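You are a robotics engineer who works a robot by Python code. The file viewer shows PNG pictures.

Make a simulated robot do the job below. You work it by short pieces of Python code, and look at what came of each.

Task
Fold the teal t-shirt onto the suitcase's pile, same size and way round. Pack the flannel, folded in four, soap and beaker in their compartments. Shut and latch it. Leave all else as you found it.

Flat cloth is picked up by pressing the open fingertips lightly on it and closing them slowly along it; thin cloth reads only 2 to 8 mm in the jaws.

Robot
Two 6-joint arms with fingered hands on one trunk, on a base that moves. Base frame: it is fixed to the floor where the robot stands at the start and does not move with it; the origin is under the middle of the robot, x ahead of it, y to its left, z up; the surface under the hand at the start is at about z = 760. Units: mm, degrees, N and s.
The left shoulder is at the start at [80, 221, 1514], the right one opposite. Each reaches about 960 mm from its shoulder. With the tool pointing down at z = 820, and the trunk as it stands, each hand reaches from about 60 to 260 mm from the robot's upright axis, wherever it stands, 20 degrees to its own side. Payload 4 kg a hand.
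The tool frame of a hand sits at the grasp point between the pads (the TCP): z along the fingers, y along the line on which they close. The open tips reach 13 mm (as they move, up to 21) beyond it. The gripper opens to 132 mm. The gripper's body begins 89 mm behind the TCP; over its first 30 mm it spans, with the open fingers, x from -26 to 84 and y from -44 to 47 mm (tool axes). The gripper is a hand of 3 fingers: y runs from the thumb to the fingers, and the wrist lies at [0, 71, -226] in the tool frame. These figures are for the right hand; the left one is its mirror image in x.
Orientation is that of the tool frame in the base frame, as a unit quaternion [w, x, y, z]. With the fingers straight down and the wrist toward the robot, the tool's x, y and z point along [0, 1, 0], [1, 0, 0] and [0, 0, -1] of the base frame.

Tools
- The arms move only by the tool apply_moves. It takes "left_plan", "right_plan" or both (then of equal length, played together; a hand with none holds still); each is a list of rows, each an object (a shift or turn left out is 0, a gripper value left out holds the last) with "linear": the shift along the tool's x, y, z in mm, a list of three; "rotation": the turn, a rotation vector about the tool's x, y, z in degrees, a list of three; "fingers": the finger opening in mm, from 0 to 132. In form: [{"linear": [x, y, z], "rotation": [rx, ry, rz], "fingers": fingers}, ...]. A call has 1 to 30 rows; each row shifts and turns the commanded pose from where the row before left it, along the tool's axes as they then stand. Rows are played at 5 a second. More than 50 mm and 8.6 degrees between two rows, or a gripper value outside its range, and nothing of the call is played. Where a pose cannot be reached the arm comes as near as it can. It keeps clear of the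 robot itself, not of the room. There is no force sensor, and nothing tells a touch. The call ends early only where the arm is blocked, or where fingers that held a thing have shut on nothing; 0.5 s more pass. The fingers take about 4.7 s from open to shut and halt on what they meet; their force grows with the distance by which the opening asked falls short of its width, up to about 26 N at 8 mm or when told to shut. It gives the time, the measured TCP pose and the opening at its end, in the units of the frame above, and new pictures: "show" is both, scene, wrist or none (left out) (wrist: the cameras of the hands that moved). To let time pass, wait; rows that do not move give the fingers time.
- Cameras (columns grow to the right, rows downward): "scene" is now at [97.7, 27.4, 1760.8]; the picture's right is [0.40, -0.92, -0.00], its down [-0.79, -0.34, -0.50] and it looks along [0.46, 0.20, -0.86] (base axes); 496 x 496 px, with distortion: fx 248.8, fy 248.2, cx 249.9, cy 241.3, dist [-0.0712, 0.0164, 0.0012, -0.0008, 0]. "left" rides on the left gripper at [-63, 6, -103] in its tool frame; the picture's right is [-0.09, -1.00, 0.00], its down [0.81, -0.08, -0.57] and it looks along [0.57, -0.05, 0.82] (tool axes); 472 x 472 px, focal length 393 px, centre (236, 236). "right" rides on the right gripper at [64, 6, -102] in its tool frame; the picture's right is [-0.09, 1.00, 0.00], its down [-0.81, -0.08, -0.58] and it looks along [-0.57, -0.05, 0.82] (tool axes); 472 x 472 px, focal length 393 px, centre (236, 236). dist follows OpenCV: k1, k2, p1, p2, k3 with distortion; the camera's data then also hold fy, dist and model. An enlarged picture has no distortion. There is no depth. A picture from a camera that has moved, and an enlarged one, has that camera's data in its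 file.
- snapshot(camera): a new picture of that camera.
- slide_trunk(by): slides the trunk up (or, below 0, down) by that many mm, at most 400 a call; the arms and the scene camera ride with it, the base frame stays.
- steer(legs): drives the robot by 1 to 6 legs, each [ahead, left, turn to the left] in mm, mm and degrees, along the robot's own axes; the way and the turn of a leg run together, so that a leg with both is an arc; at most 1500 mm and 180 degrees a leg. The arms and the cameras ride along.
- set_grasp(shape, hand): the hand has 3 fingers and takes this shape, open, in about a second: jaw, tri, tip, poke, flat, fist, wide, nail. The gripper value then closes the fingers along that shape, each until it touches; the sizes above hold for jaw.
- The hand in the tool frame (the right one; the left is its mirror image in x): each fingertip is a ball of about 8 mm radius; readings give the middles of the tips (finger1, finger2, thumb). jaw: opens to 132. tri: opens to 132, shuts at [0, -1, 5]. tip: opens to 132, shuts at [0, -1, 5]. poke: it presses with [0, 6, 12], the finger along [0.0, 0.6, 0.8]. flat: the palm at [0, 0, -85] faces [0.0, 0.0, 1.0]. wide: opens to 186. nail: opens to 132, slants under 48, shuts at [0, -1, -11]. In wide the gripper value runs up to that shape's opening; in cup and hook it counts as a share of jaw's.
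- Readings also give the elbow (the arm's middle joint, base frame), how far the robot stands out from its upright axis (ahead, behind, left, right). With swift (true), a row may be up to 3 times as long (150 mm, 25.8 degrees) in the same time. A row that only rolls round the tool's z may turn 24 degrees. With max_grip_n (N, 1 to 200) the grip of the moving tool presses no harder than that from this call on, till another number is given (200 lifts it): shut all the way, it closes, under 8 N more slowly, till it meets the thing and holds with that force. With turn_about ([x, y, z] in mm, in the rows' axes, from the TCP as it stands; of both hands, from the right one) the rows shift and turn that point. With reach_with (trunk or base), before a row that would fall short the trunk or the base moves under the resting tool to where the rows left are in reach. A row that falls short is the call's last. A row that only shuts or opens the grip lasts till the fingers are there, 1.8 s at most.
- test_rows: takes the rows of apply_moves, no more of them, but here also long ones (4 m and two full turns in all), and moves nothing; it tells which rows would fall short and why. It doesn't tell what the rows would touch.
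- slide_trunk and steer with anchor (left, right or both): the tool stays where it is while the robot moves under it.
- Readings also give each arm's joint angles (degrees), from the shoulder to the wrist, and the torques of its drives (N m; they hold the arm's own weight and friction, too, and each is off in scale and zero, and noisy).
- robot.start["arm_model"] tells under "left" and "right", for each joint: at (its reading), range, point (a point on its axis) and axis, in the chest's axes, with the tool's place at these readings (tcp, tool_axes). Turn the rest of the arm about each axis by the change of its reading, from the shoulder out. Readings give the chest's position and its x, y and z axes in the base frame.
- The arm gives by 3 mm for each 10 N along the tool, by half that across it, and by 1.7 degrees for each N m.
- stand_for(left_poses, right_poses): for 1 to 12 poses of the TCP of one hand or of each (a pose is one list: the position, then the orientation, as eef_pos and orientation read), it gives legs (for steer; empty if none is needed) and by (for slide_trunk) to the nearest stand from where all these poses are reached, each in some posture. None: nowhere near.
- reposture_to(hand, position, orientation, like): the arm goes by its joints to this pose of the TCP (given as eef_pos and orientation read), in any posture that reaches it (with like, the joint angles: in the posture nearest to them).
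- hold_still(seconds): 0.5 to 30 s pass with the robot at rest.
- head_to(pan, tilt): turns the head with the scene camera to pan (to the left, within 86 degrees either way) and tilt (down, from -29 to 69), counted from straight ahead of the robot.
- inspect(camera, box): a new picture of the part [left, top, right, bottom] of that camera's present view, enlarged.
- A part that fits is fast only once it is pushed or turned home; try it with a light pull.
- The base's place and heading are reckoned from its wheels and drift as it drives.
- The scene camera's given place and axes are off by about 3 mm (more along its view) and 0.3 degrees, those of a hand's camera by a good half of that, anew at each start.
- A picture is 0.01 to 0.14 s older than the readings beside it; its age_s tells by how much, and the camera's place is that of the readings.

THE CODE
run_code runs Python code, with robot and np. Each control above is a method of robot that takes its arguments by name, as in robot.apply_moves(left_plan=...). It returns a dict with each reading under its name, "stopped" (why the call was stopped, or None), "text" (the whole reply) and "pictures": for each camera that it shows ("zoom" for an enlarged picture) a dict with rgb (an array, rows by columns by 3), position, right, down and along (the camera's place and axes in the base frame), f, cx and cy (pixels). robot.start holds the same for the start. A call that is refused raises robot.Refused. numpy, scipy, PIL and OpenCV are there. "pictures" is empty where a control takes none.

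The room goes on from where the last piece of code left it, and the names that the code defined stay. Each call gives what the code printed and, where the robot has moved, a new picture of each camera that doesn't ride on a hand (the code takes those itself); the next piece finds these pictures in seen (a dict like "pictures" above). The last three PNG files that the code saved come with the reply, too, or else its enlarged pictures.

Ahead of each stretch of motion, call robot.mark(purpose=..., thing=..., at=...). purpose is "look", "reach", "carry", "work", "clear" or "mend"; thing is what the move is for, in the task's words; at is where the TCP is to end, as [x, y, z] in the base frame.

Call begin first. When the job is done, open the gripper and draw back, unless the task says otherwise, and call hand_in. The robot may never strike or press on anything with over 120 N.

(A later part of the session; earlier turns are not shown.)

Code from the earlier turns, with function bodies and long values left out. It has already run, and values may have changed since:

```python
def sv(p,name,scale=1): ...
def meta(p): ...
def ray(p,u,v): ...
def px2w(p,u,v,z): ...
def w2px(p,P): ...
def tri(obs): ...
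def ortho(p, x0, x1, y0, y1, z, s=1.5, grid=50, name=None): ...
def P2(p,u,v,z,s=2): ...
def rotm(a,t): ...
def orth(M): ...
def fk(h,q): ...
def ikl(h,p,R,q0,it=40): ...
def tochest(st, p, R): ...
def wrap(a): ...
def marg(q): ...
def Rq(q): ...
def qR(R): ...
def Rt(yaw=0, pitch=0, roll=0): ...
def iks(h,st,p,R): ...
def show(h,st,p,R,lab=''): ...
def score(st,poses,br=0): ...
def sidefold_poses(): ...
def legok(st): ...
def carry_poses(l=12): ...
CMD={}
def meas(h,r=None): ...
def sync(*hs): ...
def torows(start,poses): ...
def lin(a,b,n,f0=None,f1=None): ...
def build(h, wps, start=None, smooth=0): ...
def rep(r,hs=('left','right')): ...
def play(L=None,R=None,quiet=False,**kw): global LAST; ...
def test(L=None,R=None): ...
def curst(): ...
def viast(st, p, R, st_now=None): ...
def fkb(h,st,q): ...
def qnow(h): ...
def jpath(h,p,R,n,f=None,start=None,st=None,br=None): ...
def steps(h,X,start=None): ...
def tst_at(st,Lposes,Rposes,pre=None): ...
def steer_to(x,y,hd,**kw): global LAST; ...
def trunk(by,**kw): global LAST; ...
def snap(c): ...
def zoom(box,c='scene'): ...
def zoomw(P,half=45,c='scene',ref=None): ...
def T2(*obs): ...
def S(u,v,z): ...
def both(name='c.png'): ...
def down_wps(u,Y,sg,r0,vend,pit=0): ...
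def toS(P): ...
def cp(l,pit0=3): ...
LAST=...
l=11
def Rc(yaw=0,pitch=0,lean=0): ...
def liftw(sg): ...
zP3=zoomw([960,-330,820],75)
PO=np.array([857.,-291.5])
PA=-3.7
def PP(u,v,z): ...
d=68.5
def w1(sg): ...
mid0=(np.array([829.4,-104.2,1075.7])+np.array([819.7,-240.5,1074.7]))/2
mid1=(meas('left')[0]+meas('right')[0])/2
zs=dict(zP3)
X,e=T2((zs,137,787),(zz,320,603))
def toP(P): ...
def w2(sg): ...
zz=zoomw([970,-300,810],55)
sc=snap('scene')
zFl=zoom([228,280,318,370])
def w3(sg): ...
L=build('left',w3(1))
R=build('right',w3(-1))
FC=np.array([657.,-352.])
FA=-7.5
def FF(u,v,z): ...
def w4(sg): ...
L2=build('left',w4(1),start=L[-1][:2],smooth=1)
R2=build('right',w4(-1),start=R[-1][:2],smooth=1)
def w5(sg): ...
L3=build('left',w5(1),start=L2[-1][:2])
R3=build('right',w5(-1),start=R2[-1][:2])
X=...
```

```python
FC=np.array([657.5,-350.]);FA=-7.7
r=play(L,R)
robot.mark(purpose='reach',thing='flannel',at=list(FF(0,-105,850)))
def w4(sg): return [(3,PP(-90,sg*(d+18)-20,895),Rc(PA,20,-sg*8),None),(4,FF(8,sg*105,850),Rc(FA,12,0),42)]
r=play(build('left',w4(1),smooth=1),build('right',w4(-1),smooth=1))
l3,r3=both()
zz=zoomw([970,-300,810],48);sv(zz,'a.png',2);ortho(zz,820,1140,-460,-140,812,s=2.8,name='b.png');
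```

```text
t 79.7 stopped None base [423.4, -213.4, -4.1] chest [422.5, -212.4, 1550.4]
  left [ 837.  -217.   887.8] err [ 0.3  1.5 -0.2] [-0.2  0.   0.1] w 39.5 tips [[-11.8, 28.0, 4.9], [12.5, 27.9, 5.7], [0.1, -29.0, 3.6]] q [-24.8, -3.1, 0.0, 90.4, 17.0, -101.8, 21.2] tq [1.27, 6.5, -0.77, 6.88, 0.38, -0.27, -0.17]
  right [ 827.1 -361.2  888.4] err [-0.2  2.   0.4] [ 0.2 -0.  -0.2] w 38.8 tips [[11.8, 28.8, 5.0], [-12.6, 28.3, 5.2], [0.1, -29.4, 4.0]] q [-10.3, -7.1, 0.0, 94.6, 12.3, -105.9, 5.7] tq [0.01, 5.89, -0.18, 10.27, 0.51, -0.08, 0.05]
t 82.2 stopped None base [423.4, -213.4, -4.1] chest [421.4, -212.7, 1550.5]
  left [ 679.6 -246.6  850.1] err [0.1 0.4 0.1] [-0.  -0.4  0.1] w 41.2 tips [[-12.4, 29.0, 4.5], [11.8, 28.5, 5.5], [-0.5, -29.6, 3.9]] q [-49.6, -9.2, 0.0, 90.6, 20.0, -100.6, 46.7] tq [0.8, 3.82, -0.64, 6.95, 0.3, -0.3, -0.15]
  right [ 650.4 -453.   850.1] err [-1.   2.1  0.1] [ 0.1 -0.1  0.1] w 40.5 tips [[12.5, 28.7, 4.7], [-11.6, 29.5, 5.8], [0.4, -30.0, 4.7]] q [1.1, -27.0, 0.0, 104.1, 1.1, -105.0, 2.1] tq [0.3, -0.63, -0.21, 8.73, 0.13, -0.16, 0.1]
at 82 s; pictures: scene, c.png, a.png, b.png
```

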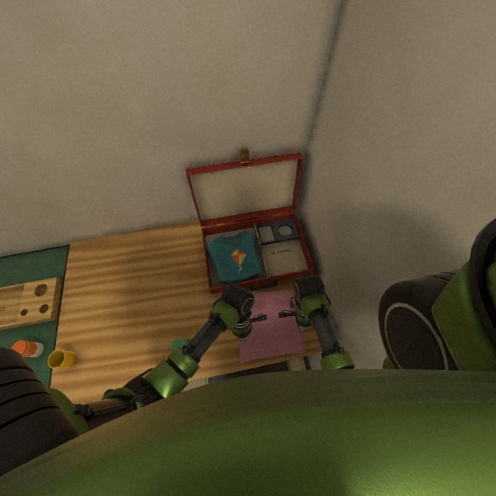

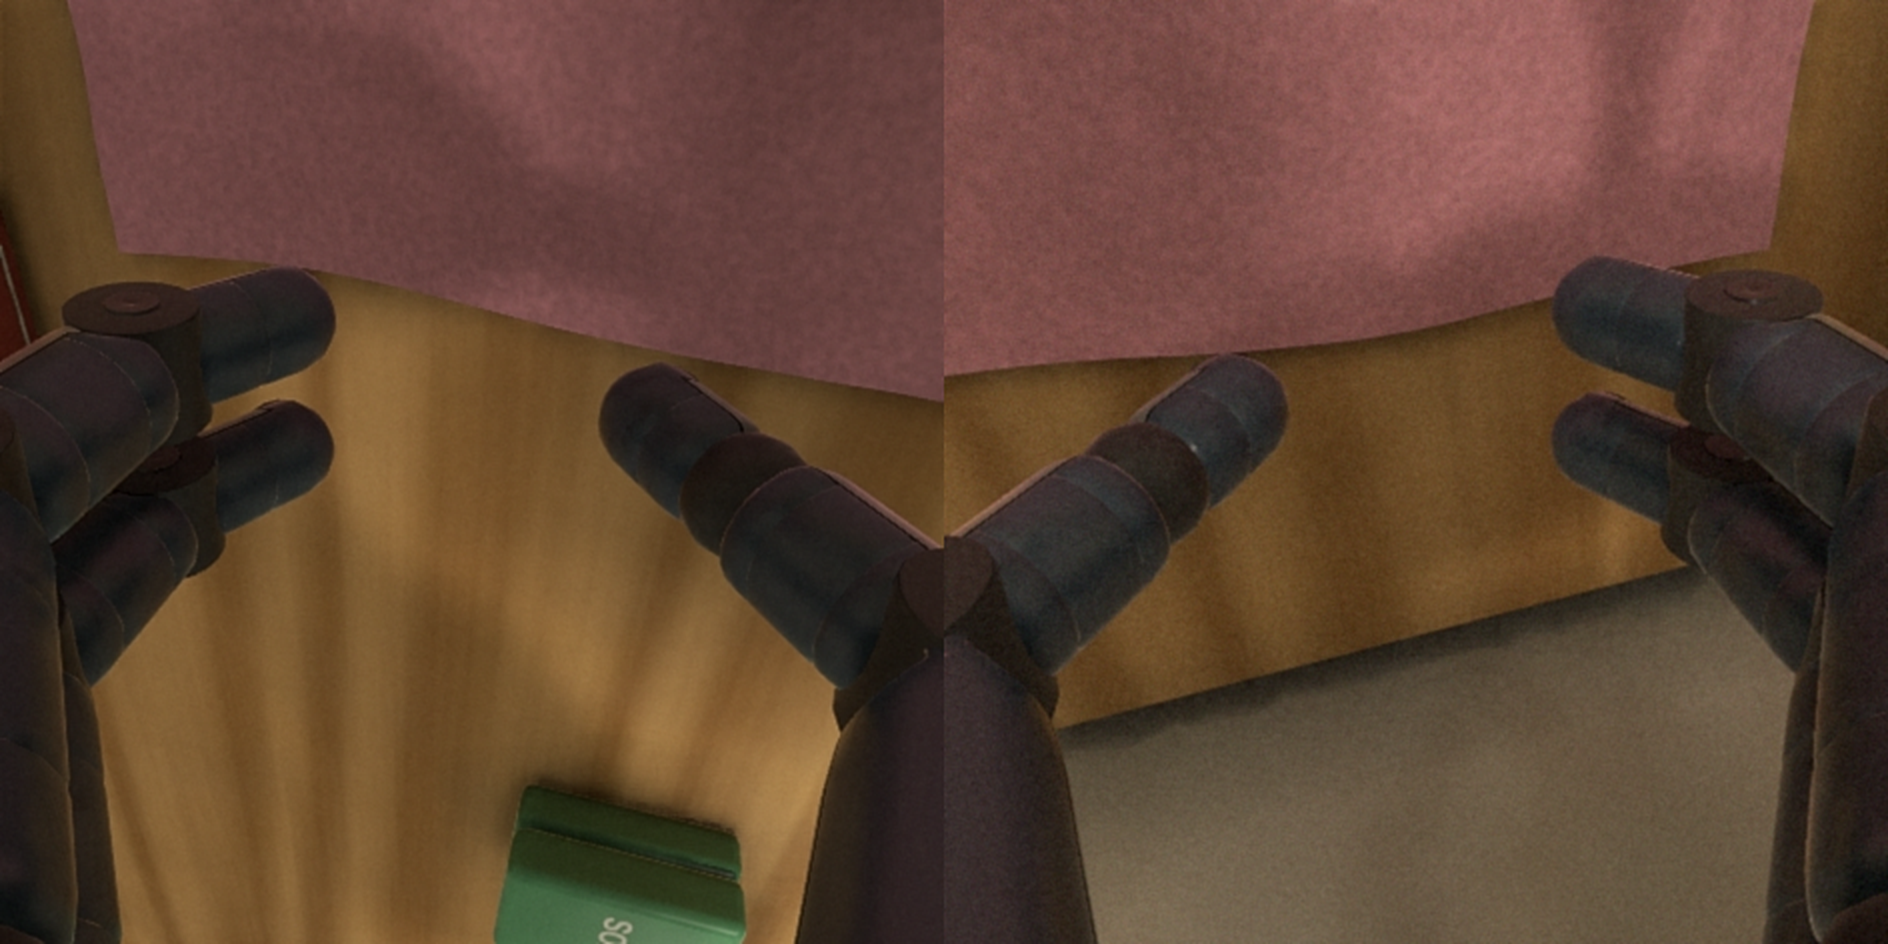

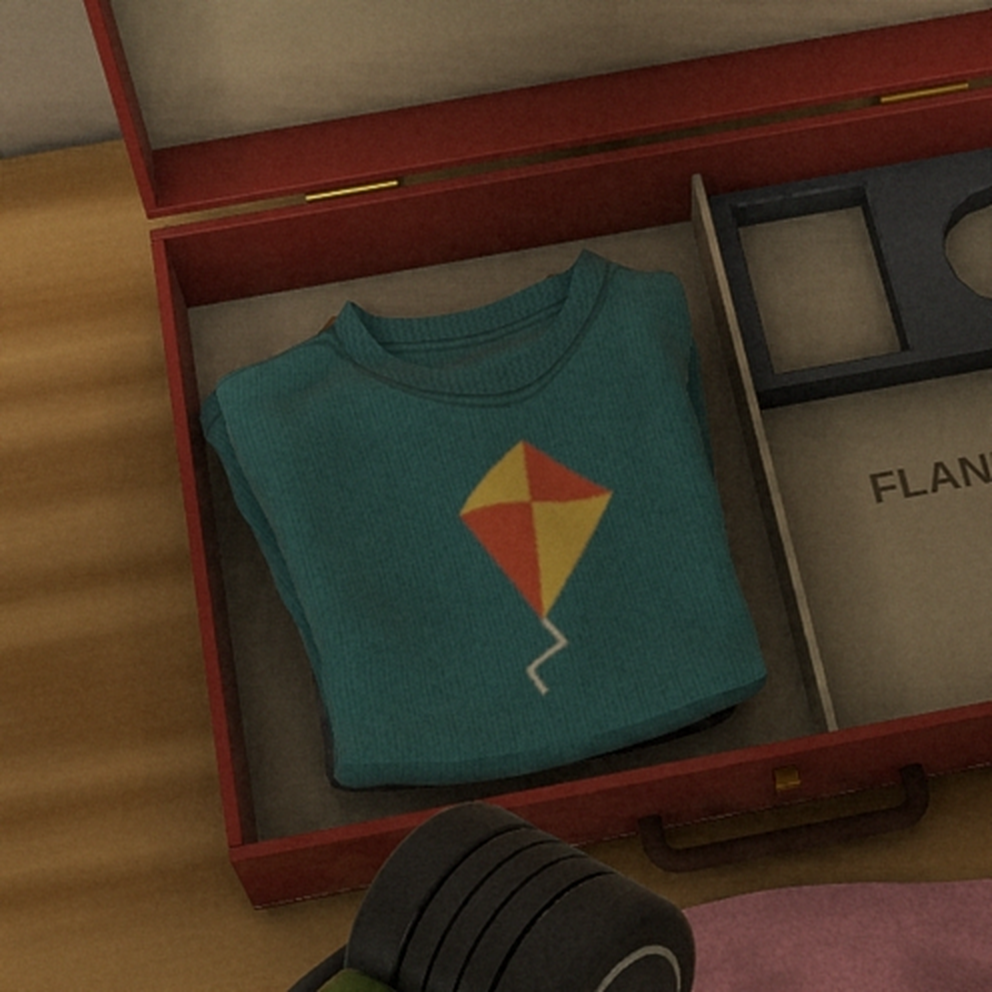

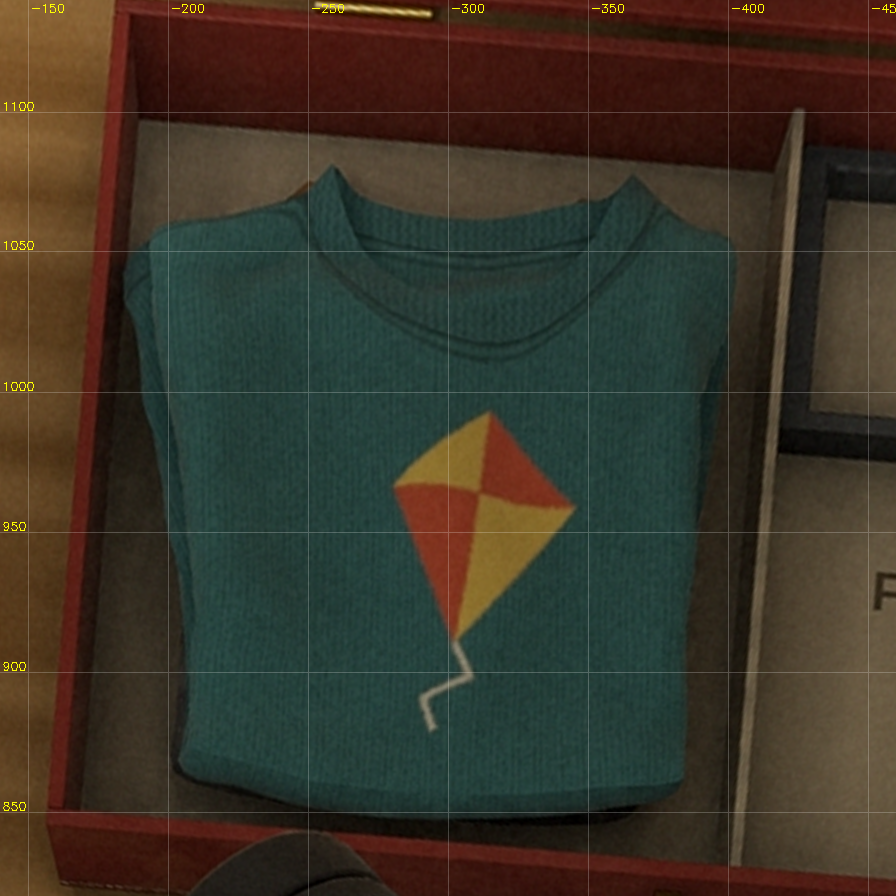

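```python
sv(zoomw([1020,-205,812],18),'a.png',2);sv(zoomw([1020,-390,812],18),'b.png',2)
zShirt1=zz
```

```text
at 82 s; pictures: a.png, b.png
```

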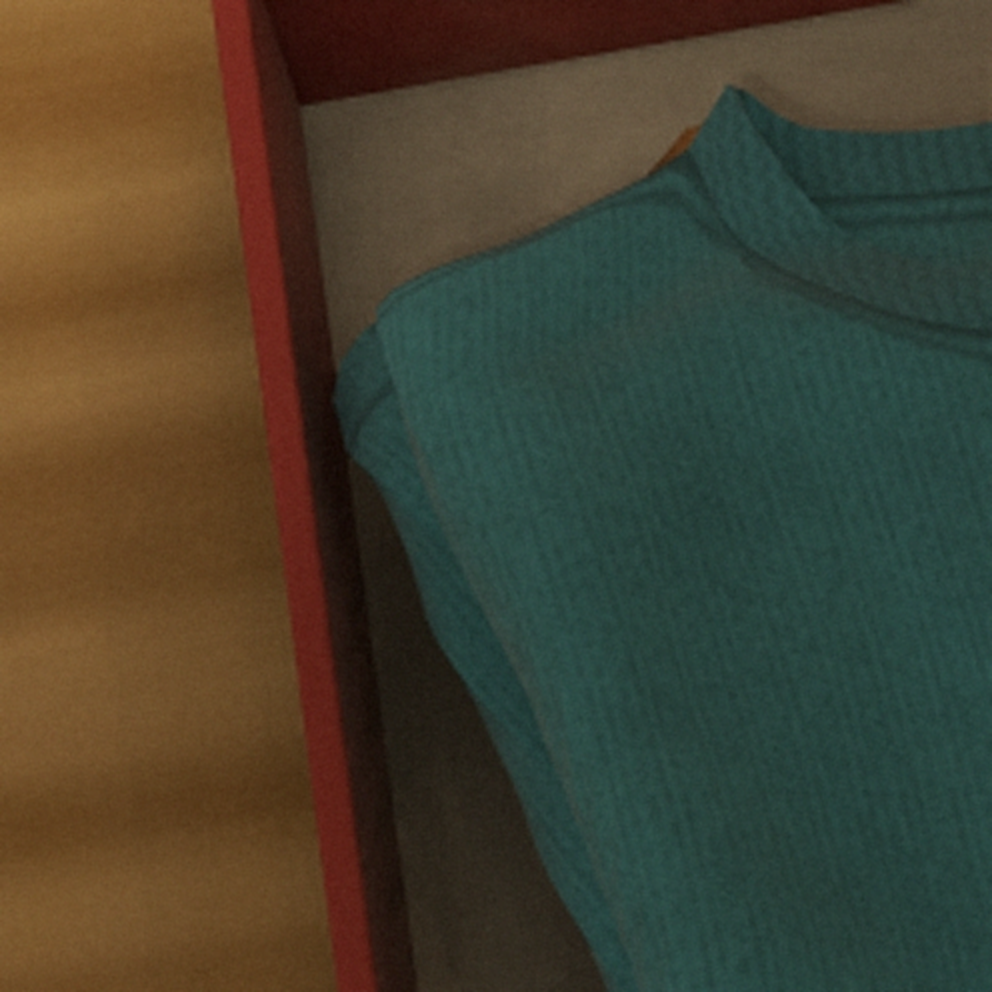

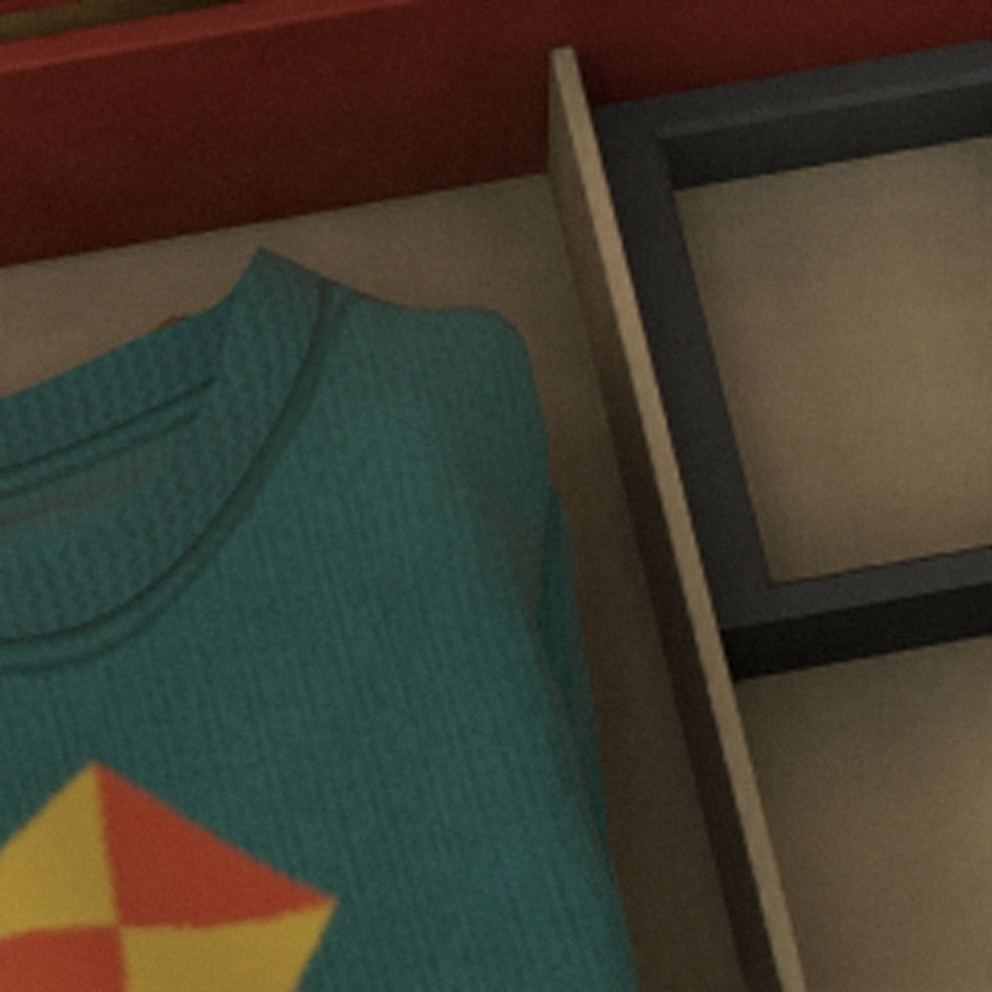

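```python
print(LAST['clock'])
robot.mark(purpose='mend',thing='teal t-shirt',at=list(PP(178,3,885)))
R=build('right',[(4,[745,-440,900],Rt(-32,16,0),75),(8,PP(178,3,885),Rt(-90+PA,14,0),132)],smooth=1)
R2=build('right',[(2,PP(165,3,822),Rt(-90+PA,12,0),None)],start=R[-1][:2])
print(steps('right',R),[round(marg(iks('right',curst(),x[0],x[1])[0])) if iks('right',curst(),x[0],x[1]) else None for x in R+R2])
t=test(None,R+R2)
if 'every row' in t['text']:
    r=play(None,R)
    r3=snap('right');sv(r3,'a.png',2)
    zz=zoomw([1000,-300,810],48);sv(zz,'b.png',2)
```

```text
82.2
(np.float64(40.3), np.float64(7.7)) [8, 6, 5, 6, 8, 12, 17, 23, 29, 36, 43, 52, 49, 38]
every row is in reach
right fingertips at the last pose, as now bent (base frame): [[1033.0, -328.0, 819.0], [1009.0, -326.0, 814.0], [1025.0, -268.0, 819.0]]
t 85.2 stopped None base [423.5, -213.4, -4.1] chest [423.8, -212.1, 1550.4]
  right [1035.2 -298.8  885.1] err [0.4 1.2 0.1] [ 0.2 -0.  -0.3] w 131.7 tips [[12.3, 73.3, 4.8], [-12.3, 74.2, 5.1], [-0.5, -75.3, 3.9]] q [-12.4, 20.7, 0.0, 57.1, 42.9, -62.2, 81.5] tq [-0.82, 15.45, -0.24, 10.33, 0.99, 0.3, 0.05]
at 85 s; pictures: scene, a.png, b.png
```

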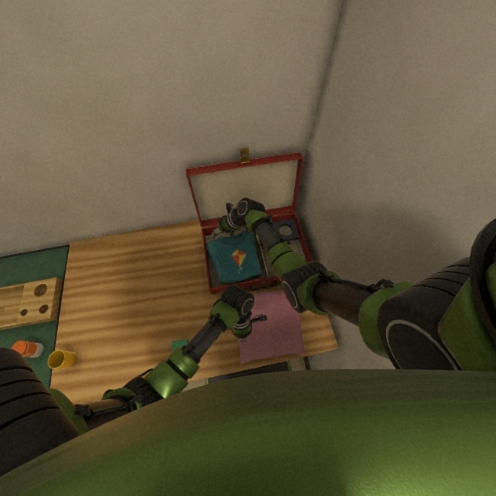

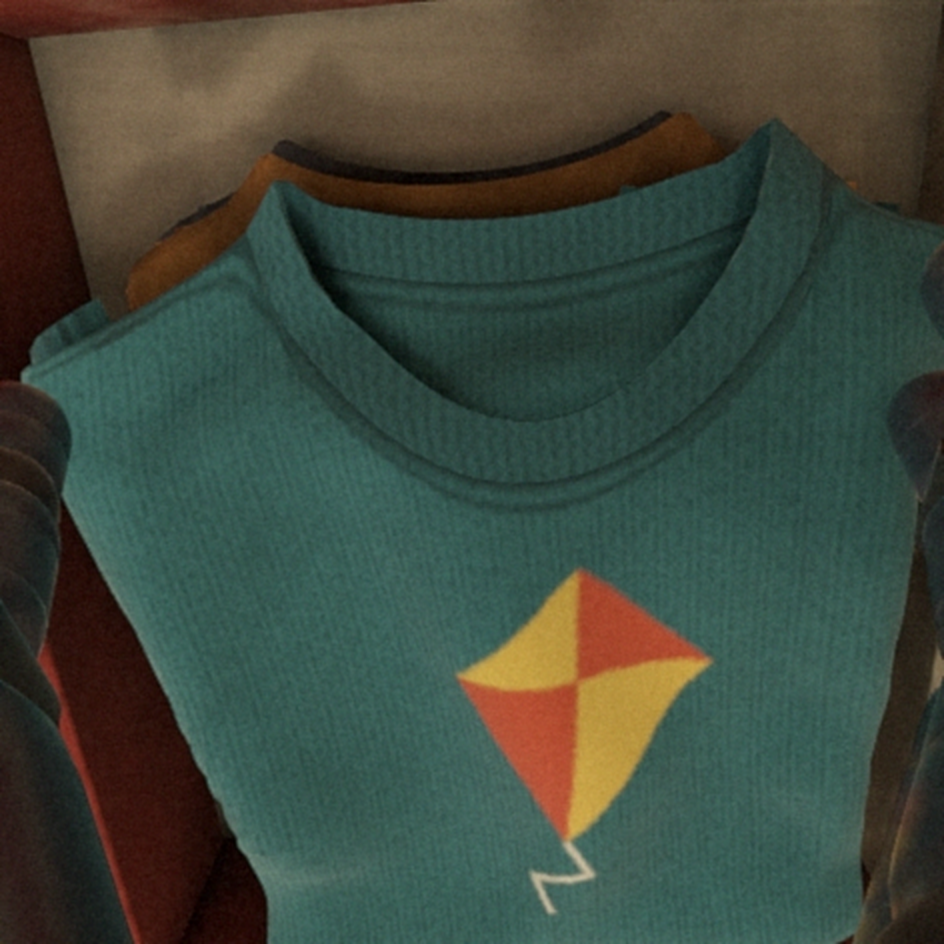

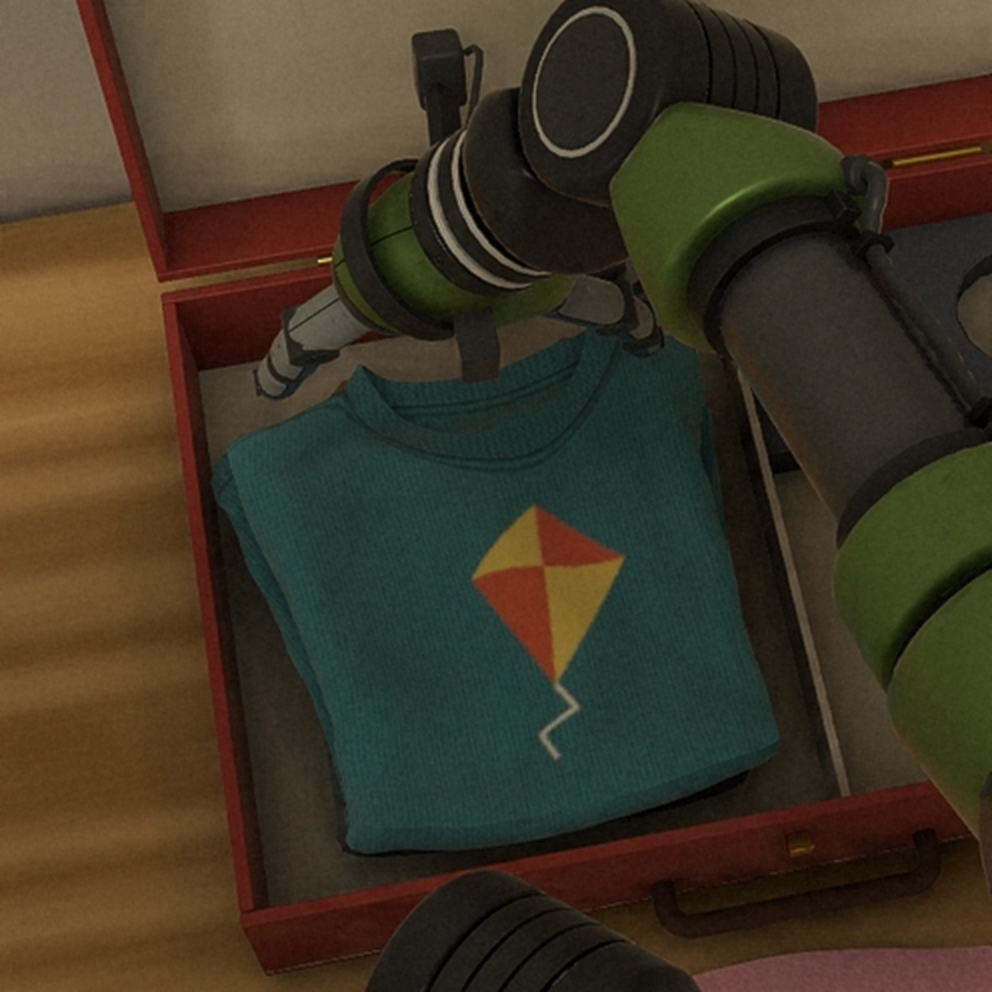

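```python
for lab,A,B in [('collarL',(349,300),(275,182)),('collarR',(585,250),(774,117)),('shL',(219,383),(22,375)),('kite top',(523,440),(581,568)),('kite L',(461,514),(457,677)),('kite R',(612,492),(712,660)),('kite bot',(541,618),(566,843)),('tail',(546,693),(553,913)),('neck low',(470,407),(520,508)),('pile collarL',(332,317),(270,155)),('hem corner',(203,405),(33,345))]:
    X,e=T2((zShirt1,*A),(r3,*B));print(lab,X,toP(X),e)
print('pile corner',toP(P2(r3,128,275,798)),'hemL',[toP(P2(r3,33,345,z)) for z in (800,810)],[toP(P2(r3,97,298,z)) for z in (800,810)])
print('left edge',[toP(P2(r3,u,v,820)) for u,v in [(62,505),(130,620),(200,765),(262,890)]],'right edge',[toP(P2(r3,u,v,815)) for u,v in [(918,510),(890,680),(862,870)]])
```

```text
collarL [1077.8 -259.5  817.5] [218.3  46.2] 0.5
collarR [1073.5 -366.1  817.6] [220.9 -60.5] 0.4
shL [1046.7 -196.4  830. ] [183.2 107.1] 0.4
kite top [ 982.6 -314.3  833. ] [126.8 -14.6] 0.9
kite L [ 956.5 -280.5  833.6] [98.6 17.4] 0.3
kite R [ 950.4 -344.   829.8] [ 96.6 -46.4] 0.8
kite bot [ 901.5 -300.8  836. ] [45.  -6.4] 1.4
tail [ 871.3 -294.1  832.1] [14.4 -1.7] 0.7
neck low [1001.8 -299.5  836.5] [145.    1.4] 7.4
pile collarL [1085.3 -251.8  792.2] [225.3  54.3] 2.7
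hem corner [1050.3 -186.8  807.6] [186.1 117. ] 0.1
pile corner [200.  93.] hemL [array([184.9, 121.8]), array([186.5, 115.4])] [array([195.3, 101.5]), array([196.4,  96.2])]
left edge [array([147.4, 113.9]), array([112.9, 105. ]), array([63.5, 96.7]), array([14. , 87.9])] right edge [array([ 127.1, -100.6]), array([ 76.4, -98.5]), array([  7.2, -96.6])]
at 85 s; pictures: none, as the robot has not moved
```

```python
robot.mark(purpose='mend',thing='teal t-shirt',at=list(PP(165,-4,822)))
Rm=Rc(PA,10,0)@rotm([0,0,1],np.radians(90))   # fingers to the right
Rm=rotm([1,0,0],np.radians(-1.2))@Rm
print(Rm.T)
R=build('right',[(3,PP(166,3,845),Rm,None),(4,PP(166,3,822),None,None)])
t=test(None,R)
if 'every row' in t['text']:
    r=play(None,R)
    r3=snap('right');sv(r3,'a.png',2)
```

```text
[[ 1.  -0.1  0.2]
 [-0.1 -1.   0. ]
 [ 0.2 -0.  -1. ]]
every row is in reach
right fingertips at the last pose, as now bent (base frame): [[1031.0, -373.0, 821.0], [1007.0, -371.0, 816.0], [1029.0, -224.0, 816.0]]
t 87.2 stopped None base [423.3, -213.4, -4.1] chest [420.2, -211.8, 1550.7]
  right [1025.3 -297.1  828.4] err [2.5 2.1 6.4] [-0.1 -0.3 -0.3] w 132.1 tips [[11.9, 75.0, 4.5], [-12.0, 76.0, 4.0], [0.1, -76.1, 3.3]] q [-13.3, 29.1, 0.0, 33.7, 46.1, -53.4, 73.7] tq [0.34, 9.99, -0.15, 3.3, -0.74, 0.6, -0.19]
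at 87 s; pictures: scene, a.png
```

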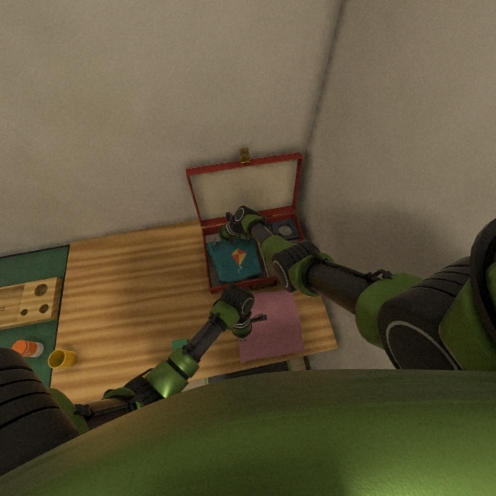

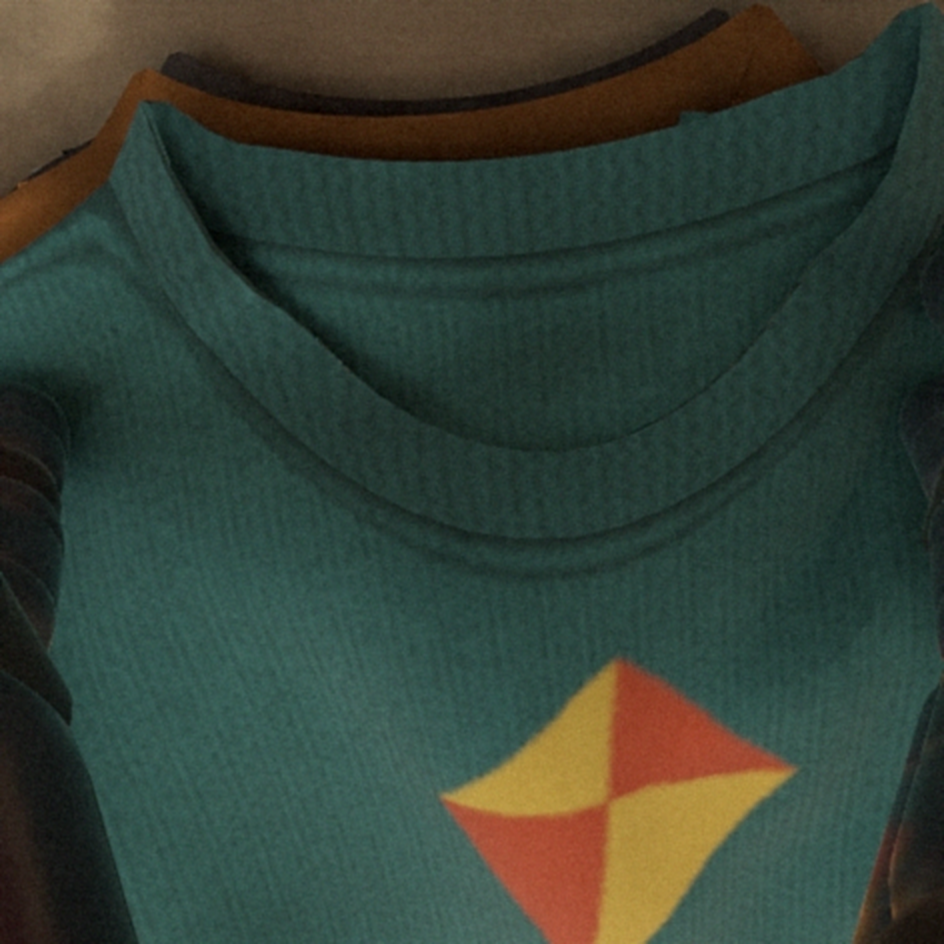

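```python
R=build('right',[(1,PP(166,3,825.5),None,None),(8,PP(166,-4,825.5),None,94),(1,None,None,94)])
r=play(None,R)
r3=snap('right');sv(r3,'a.png',2)
zz=zoomw([1000,-300,810],48);sv(zz,'b.png',2)
```

```text
t 90.9 stopped None base [423.4, -213.5, -4.1] chest [421.9, -213.0, 1550.5]
  right [1025.8 -307.9  829.2] err [ 3.4 -1.7  3.7] [-1.1 -0.1  0. ] w 56.6 tips [[12.2, 34.0, 5.0], [-12.4, 45.4, 3.8], [-0.5, -34.3, 4.7]] q [-12.6, 28.3, 0.0, 35.7, 44.2, -54.8, 74.6] tq [-5.15, 11.56, -0.08, 4.2, 2.06, -0.47, 0.48]
at 91 s; pictures: scene, a.png, b.png
```

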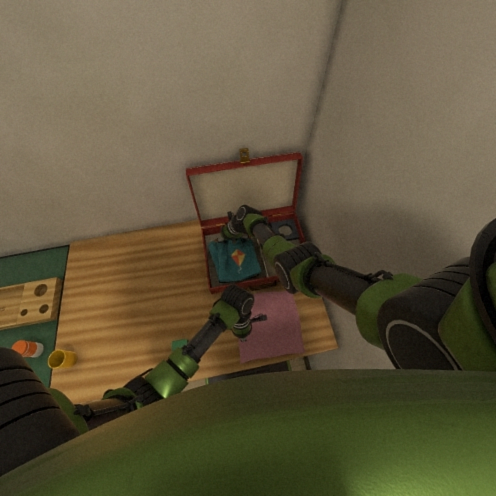

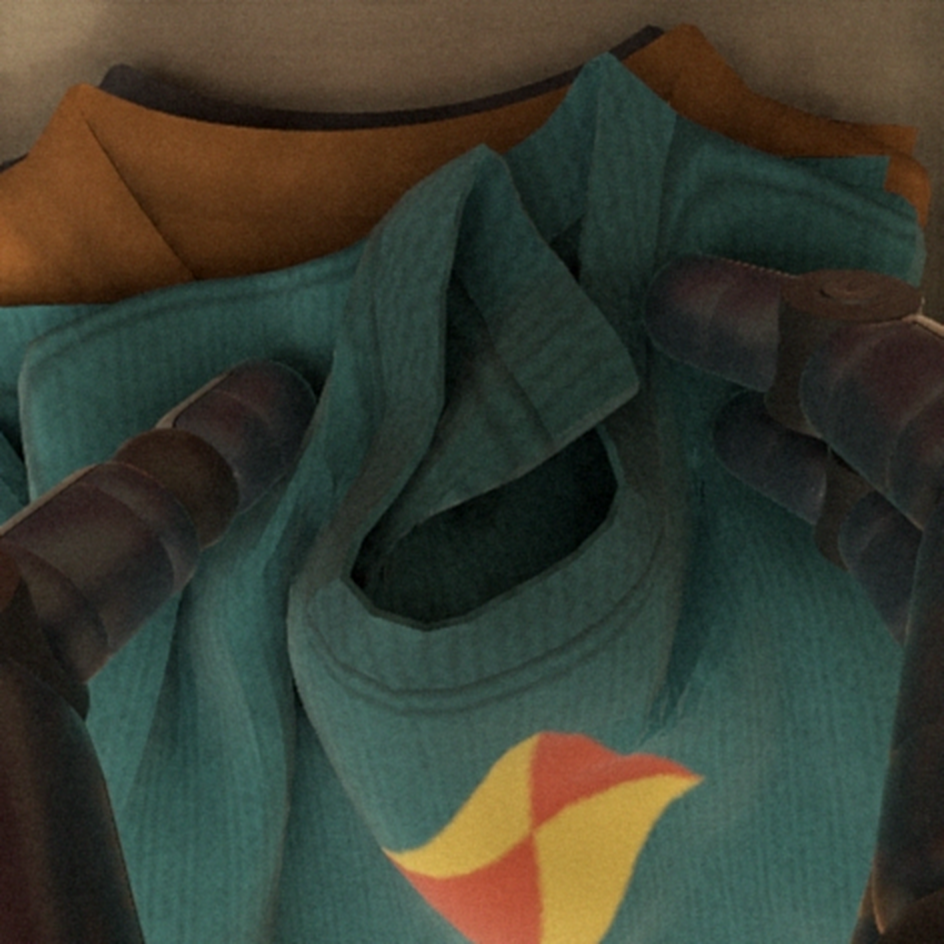

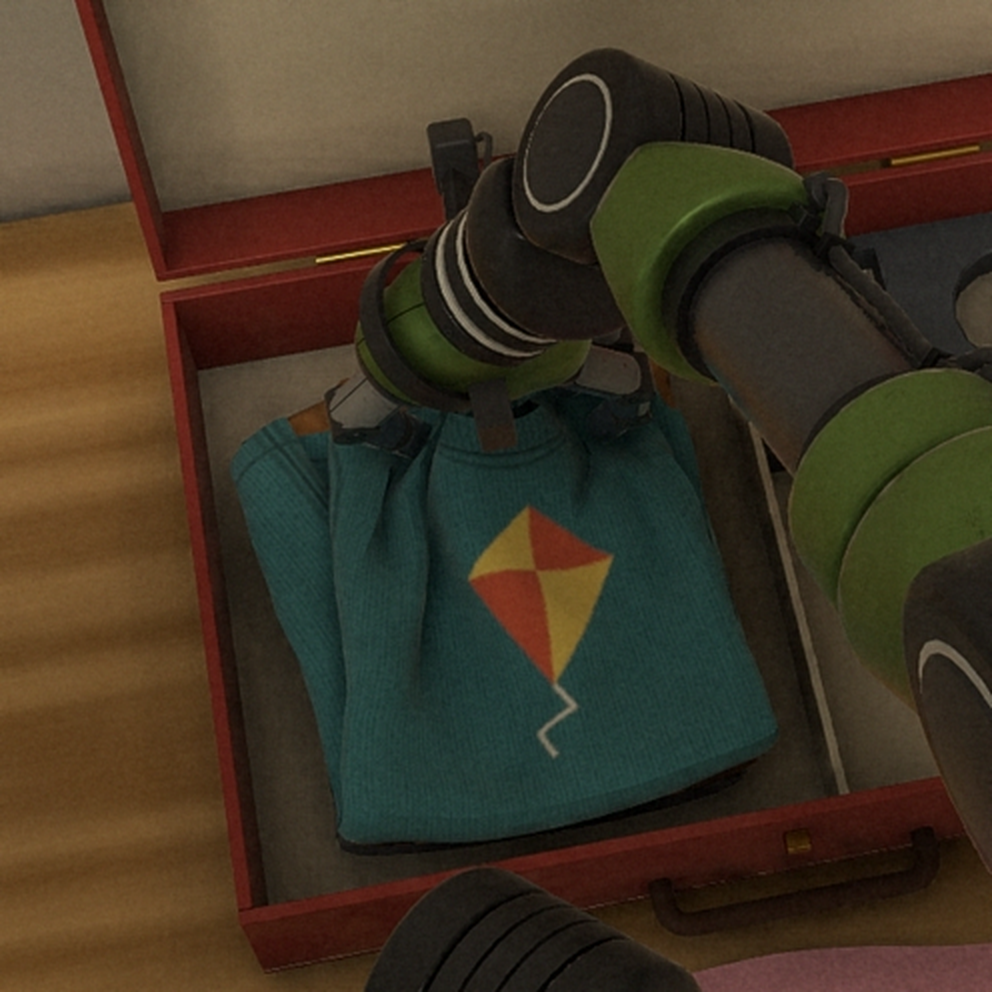

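```python
print(r['text'])
for lab,u,v,z in [('corner',232,468,808),('hem a',245,440,808),('flap edge hem',285,419,806),('seam2',328,495,808),('lower edge',275,620,808),('lower edge2',325,730,808),('top edge far',330,445,822),('top edge mid',342,640,825),('right lower',700,490,808),('right top',668,410,820)]:
    print(lab,toP(P2(zz,u,v,z)))
print('cam: topL',toP(P2(r3,25,365,820)),'topR',toP(P2(r3,920,240,820)),'pile corner R',toP(P2(r3,925,175,797)),'hem R',toP(P2(r3,888,155,802)))
sv(zoomw([1020,-225,812],20),'a.png',2)
```

```text
clock: 90.9
left_eef_pos: [679.4, -246.8, 849.7]
left_orientation: [0.081, 0.748, 0.655, 0.071]
left_grip_width: 41.2
left_shape: jaw
left_fingertips: [[-12.4, 29.0, 4.5], [11.8, 28.5, 5.5], [-0.5, -29.6, 3.9]]
left_joint angles: [-49.7, -9.2, 0.0, 90.6, 20.0, -100.5, 46.8]
left_joint torques: [1.02, 3.83, -0.81, 6.87, 0.29, -0.34, -0.1]
left_elbow: [504.0, 20.0, 1174.0]
right_eef_pos: [1025.8, -307.9, 829.2]
right_orientation: [0.023, 0.995, -0.03, 0.089]
right_grip_width: 56.6
right_shape: jaw
right_fingertips: [[12.2, 34.0, 5.0], [-12.4, 45.4, 3.8], [-0.5, -34.3, 4.7]]
right_joint angles: [-12.6, 28.3, 0.0, 35.7, 44.2, -54.8, 74.6]
right_joint torques: [-5.15, 11.56, -0.08, 4.2, 2.06, -0.47, 0.48]
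right_elbow: [693.0, -408.0, 1238.0]
right joints allow a turn about the tool's z of: [50.0, -20.0]
trunk travel left (down, up): [-803.0, 37.0]
robot x, y, heading: [423.4, -213.5, -4.1]
stands out: [680.0, 290.0, 320.0, 310.0]
chest position: [421.9, -213.0, 1550.5]
chest axes: [[0.9972, -0.0754, -0.0008], [0.0754, 0.9972, 0.0006], [0.0008, -0.0006, 1.0]]
head pan, tilt: [-11.9, 62.1]
corner [184. 109.]
hem a [196.4 101.5]
flap edge hem [204.  83.]
seam2 [162.   70.3]
lower edge [108.8 101.4]
lower edge2 [55.4 88.6]
top edge far [178.4  65.2]
top edge mid [86.  74.6]
right lower [129.5 -87. ]
right top [164.5 -80.7]
cam: topL [185.3  63.1] topR [191.1 -75.7] pile corner R [197.6 -88.1] hem R [201.9 -78.6]
at 91 s; pictures: a.png
```

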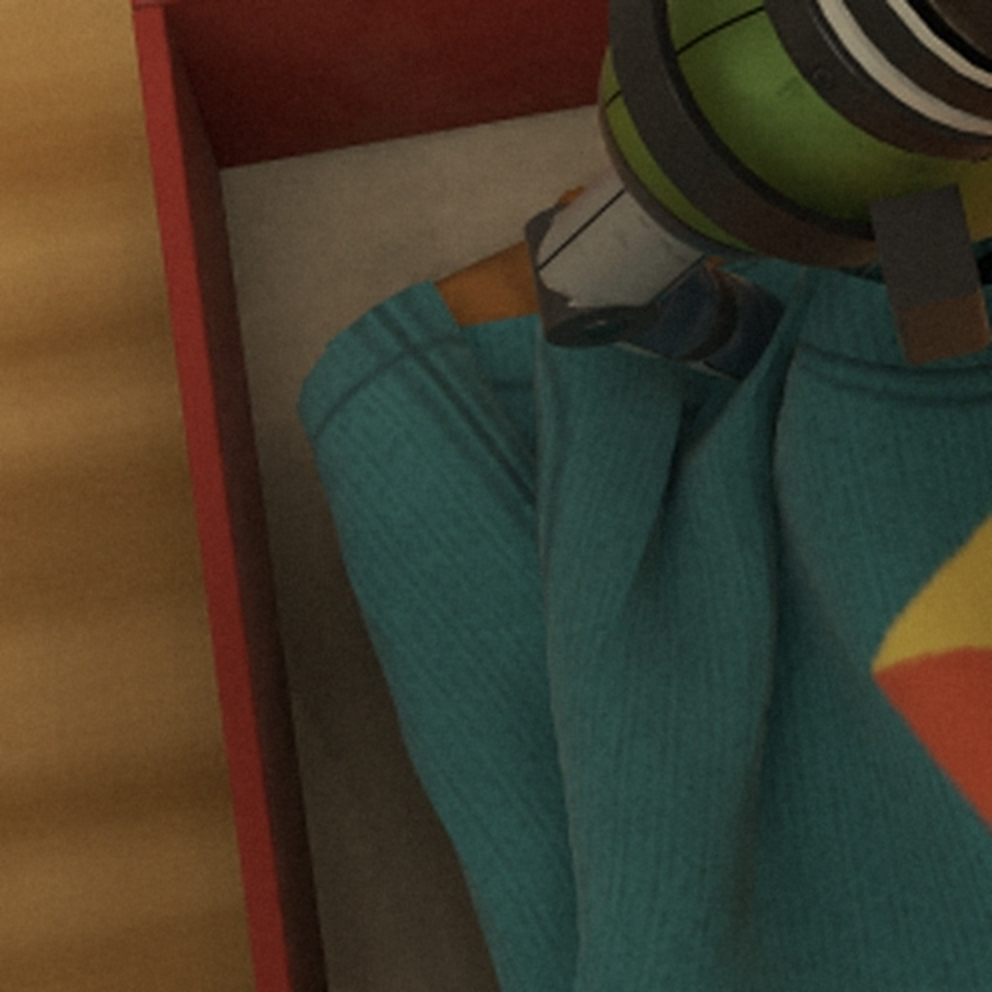

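```python
robot.mark(purpose='mend',thing='teal t-shirt',at=list(PP(172,15,835)))
Rth=rotm([0,0,1],np.radians(PA))@rotm([1,0,0],np.radians(-18))@Rc(0,14,0)@rotm([0,0,1],np.radians(90))
TH=np.array([0,-75.3,4.])
def thumb_at(u,v,z,R=Rth): return PP(u,v,z)-R@TH
print(thumb_at(172,85,810),thumb_at(172,85,810)+Rth@[12,74,5],thumb_at(172,85,810)+Rth@[-12,74,5])
R=[(PP(168,-4,838),CMD['right'][1],132),(PP(168,-4,858),CMD['right'][1],132),(PP(168,-2,875),CMD['right'][1],132)]
R+=[(p,r_,132) for p,r_,_ in lin(R[-1][:2],(thumb_at(172,85,850),Rth),9)]
R2=build('right',[(2,thumb_at(172,85,822),None,None),(3,thumb_at(172,85,809),None,None)],start=R[-1][:2])
R3=build('right',[(5,thumb_at(168,50,811),None,None)],start=R2[-1][:2])
t=test(None,R+R2+R3)
if 'every row' in t['text']:
    r=play(None,R)
    r3=snap('right');sv(r3,'a.png',2)
    zz=zoomw([1000,-300,810],48);sv(zz,'b.png',2)
```

```text
[1028.6 -288.   837. ] [1036.9 -359.6  858. ] [1013.5 -359.9  852.5]
every row is in reach
right fingertips at the last pose, as now bent (base frame): [[1033.0, -356.0, 847.0], [1009.0, -367.0, 845.0], [1026.0, -290.0, 824.0]]
t 94.7 stopped None base [423.4, -213.4, -4.1] chest [423.6, -211.9, 1550.4]
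  right [1029.1 -287.4  877.1] err [0.5 0.6 0.1] [ 0.  -0.2 -0.2] w 131.1 tips [[11.9, 73.9, 5.3], [-12.5, 75.0, 4.8], [-0.8, -75.3, 3.8]] q [-21.9, 24.1, 0.0, 52.6, 19.5, -58.9, 97.0] tq [0.33, 16.45, 0.17, 10.48, 0.39, 0.24, 0.09]
at 95 s; pictures: scene, a.png, b.png
```

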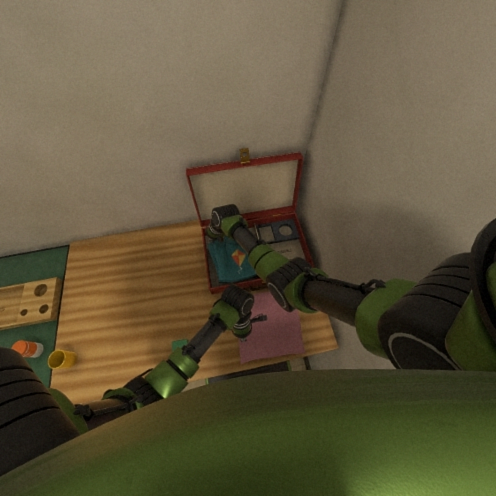

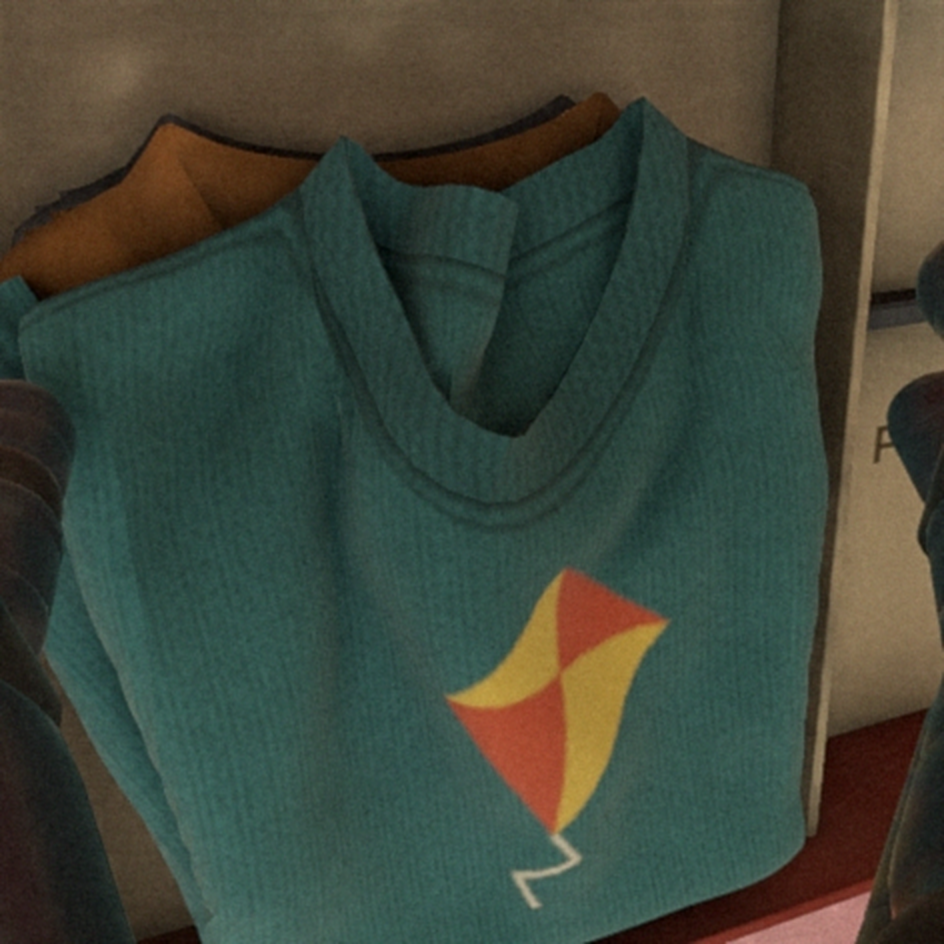

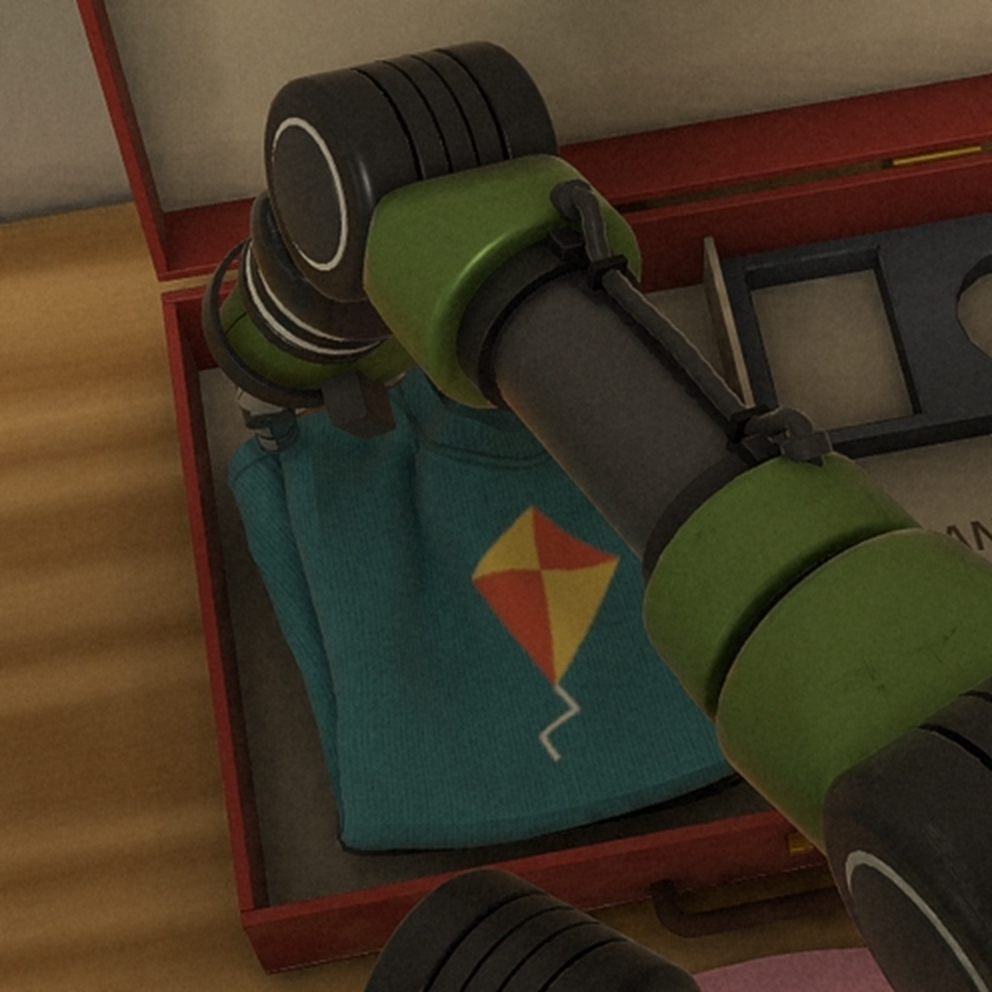

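```python
print('topL',toP(P2(zz,280,455,824)),toP(P2(r3,20,325,824)),toP(P2(r3,100,650,826)),'topR',toP(P2(r3,812,200,818)),toP(P2(r3,828,490,818)),'low',toP(P2(zz,229,475,808)))
R2=build('right',[(2,thumb_at(172,96,826),None,None),(3,thumb_at(172,95,807),None,None)])
r=play(None,R2)
R3=build('right',[(2,thumb_at(171,84,808.5),None,None),(4,thumb_at(168,60,810),None,None)])
r=play(None,R3)
r3=snap('right');sv(r3,'a.png',2)
zz=zoomw([1000,-260,810],36);sv(zz,'b.png',2)
```

```text
topL [177.7  87.3] [191.1  84.3] [122.7  87.1] topR [195.3 -91.7] [ 116.9 -102.3] low [181.4 111.2]
t 96.5 stopped None base [423.4, -213.4, -4.1] chest [422.5, -211.4, 1550.5]
  right [1030.5 -274.6  837.2] err [1.2 3.4 3.2] [ 0.8 -0.4 -0.1] w 131.5 tips [[11.9, 73.9, 5.3], [-12.5, 75.0, 4.8], [0.0, -78.3, 2.7]] q [-22.8, 30.3, 0.0, 34.8, 23.4, -47.6, 92.1] tq [2.28, 13.6, -0.07, 5.84, -0.62, 0.0, 0.22]
t 98.4 stopped None base [423.4, -213.3, -4.1] chest [423.0, -209.9, 1550.5]
  right [1023.6 -306.6  839.8] err [0.6 6.1 2.8] [ 0.8 -0.1 -0.1] w 131.5 tips [[11.9, 73.9, 5.3], [-12.5, 75.0, 4.8], [-0.2, -81.2, 0.9]] q [-19.4, 25.2, 0.0, 44.0, 23.3, -52.7, 90.4] tq [8.99, 11.53, -0.14, 5.9, -3.31, -0.06, 0.1]
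at 99 s; pictures: scene, a.png, b.png
```

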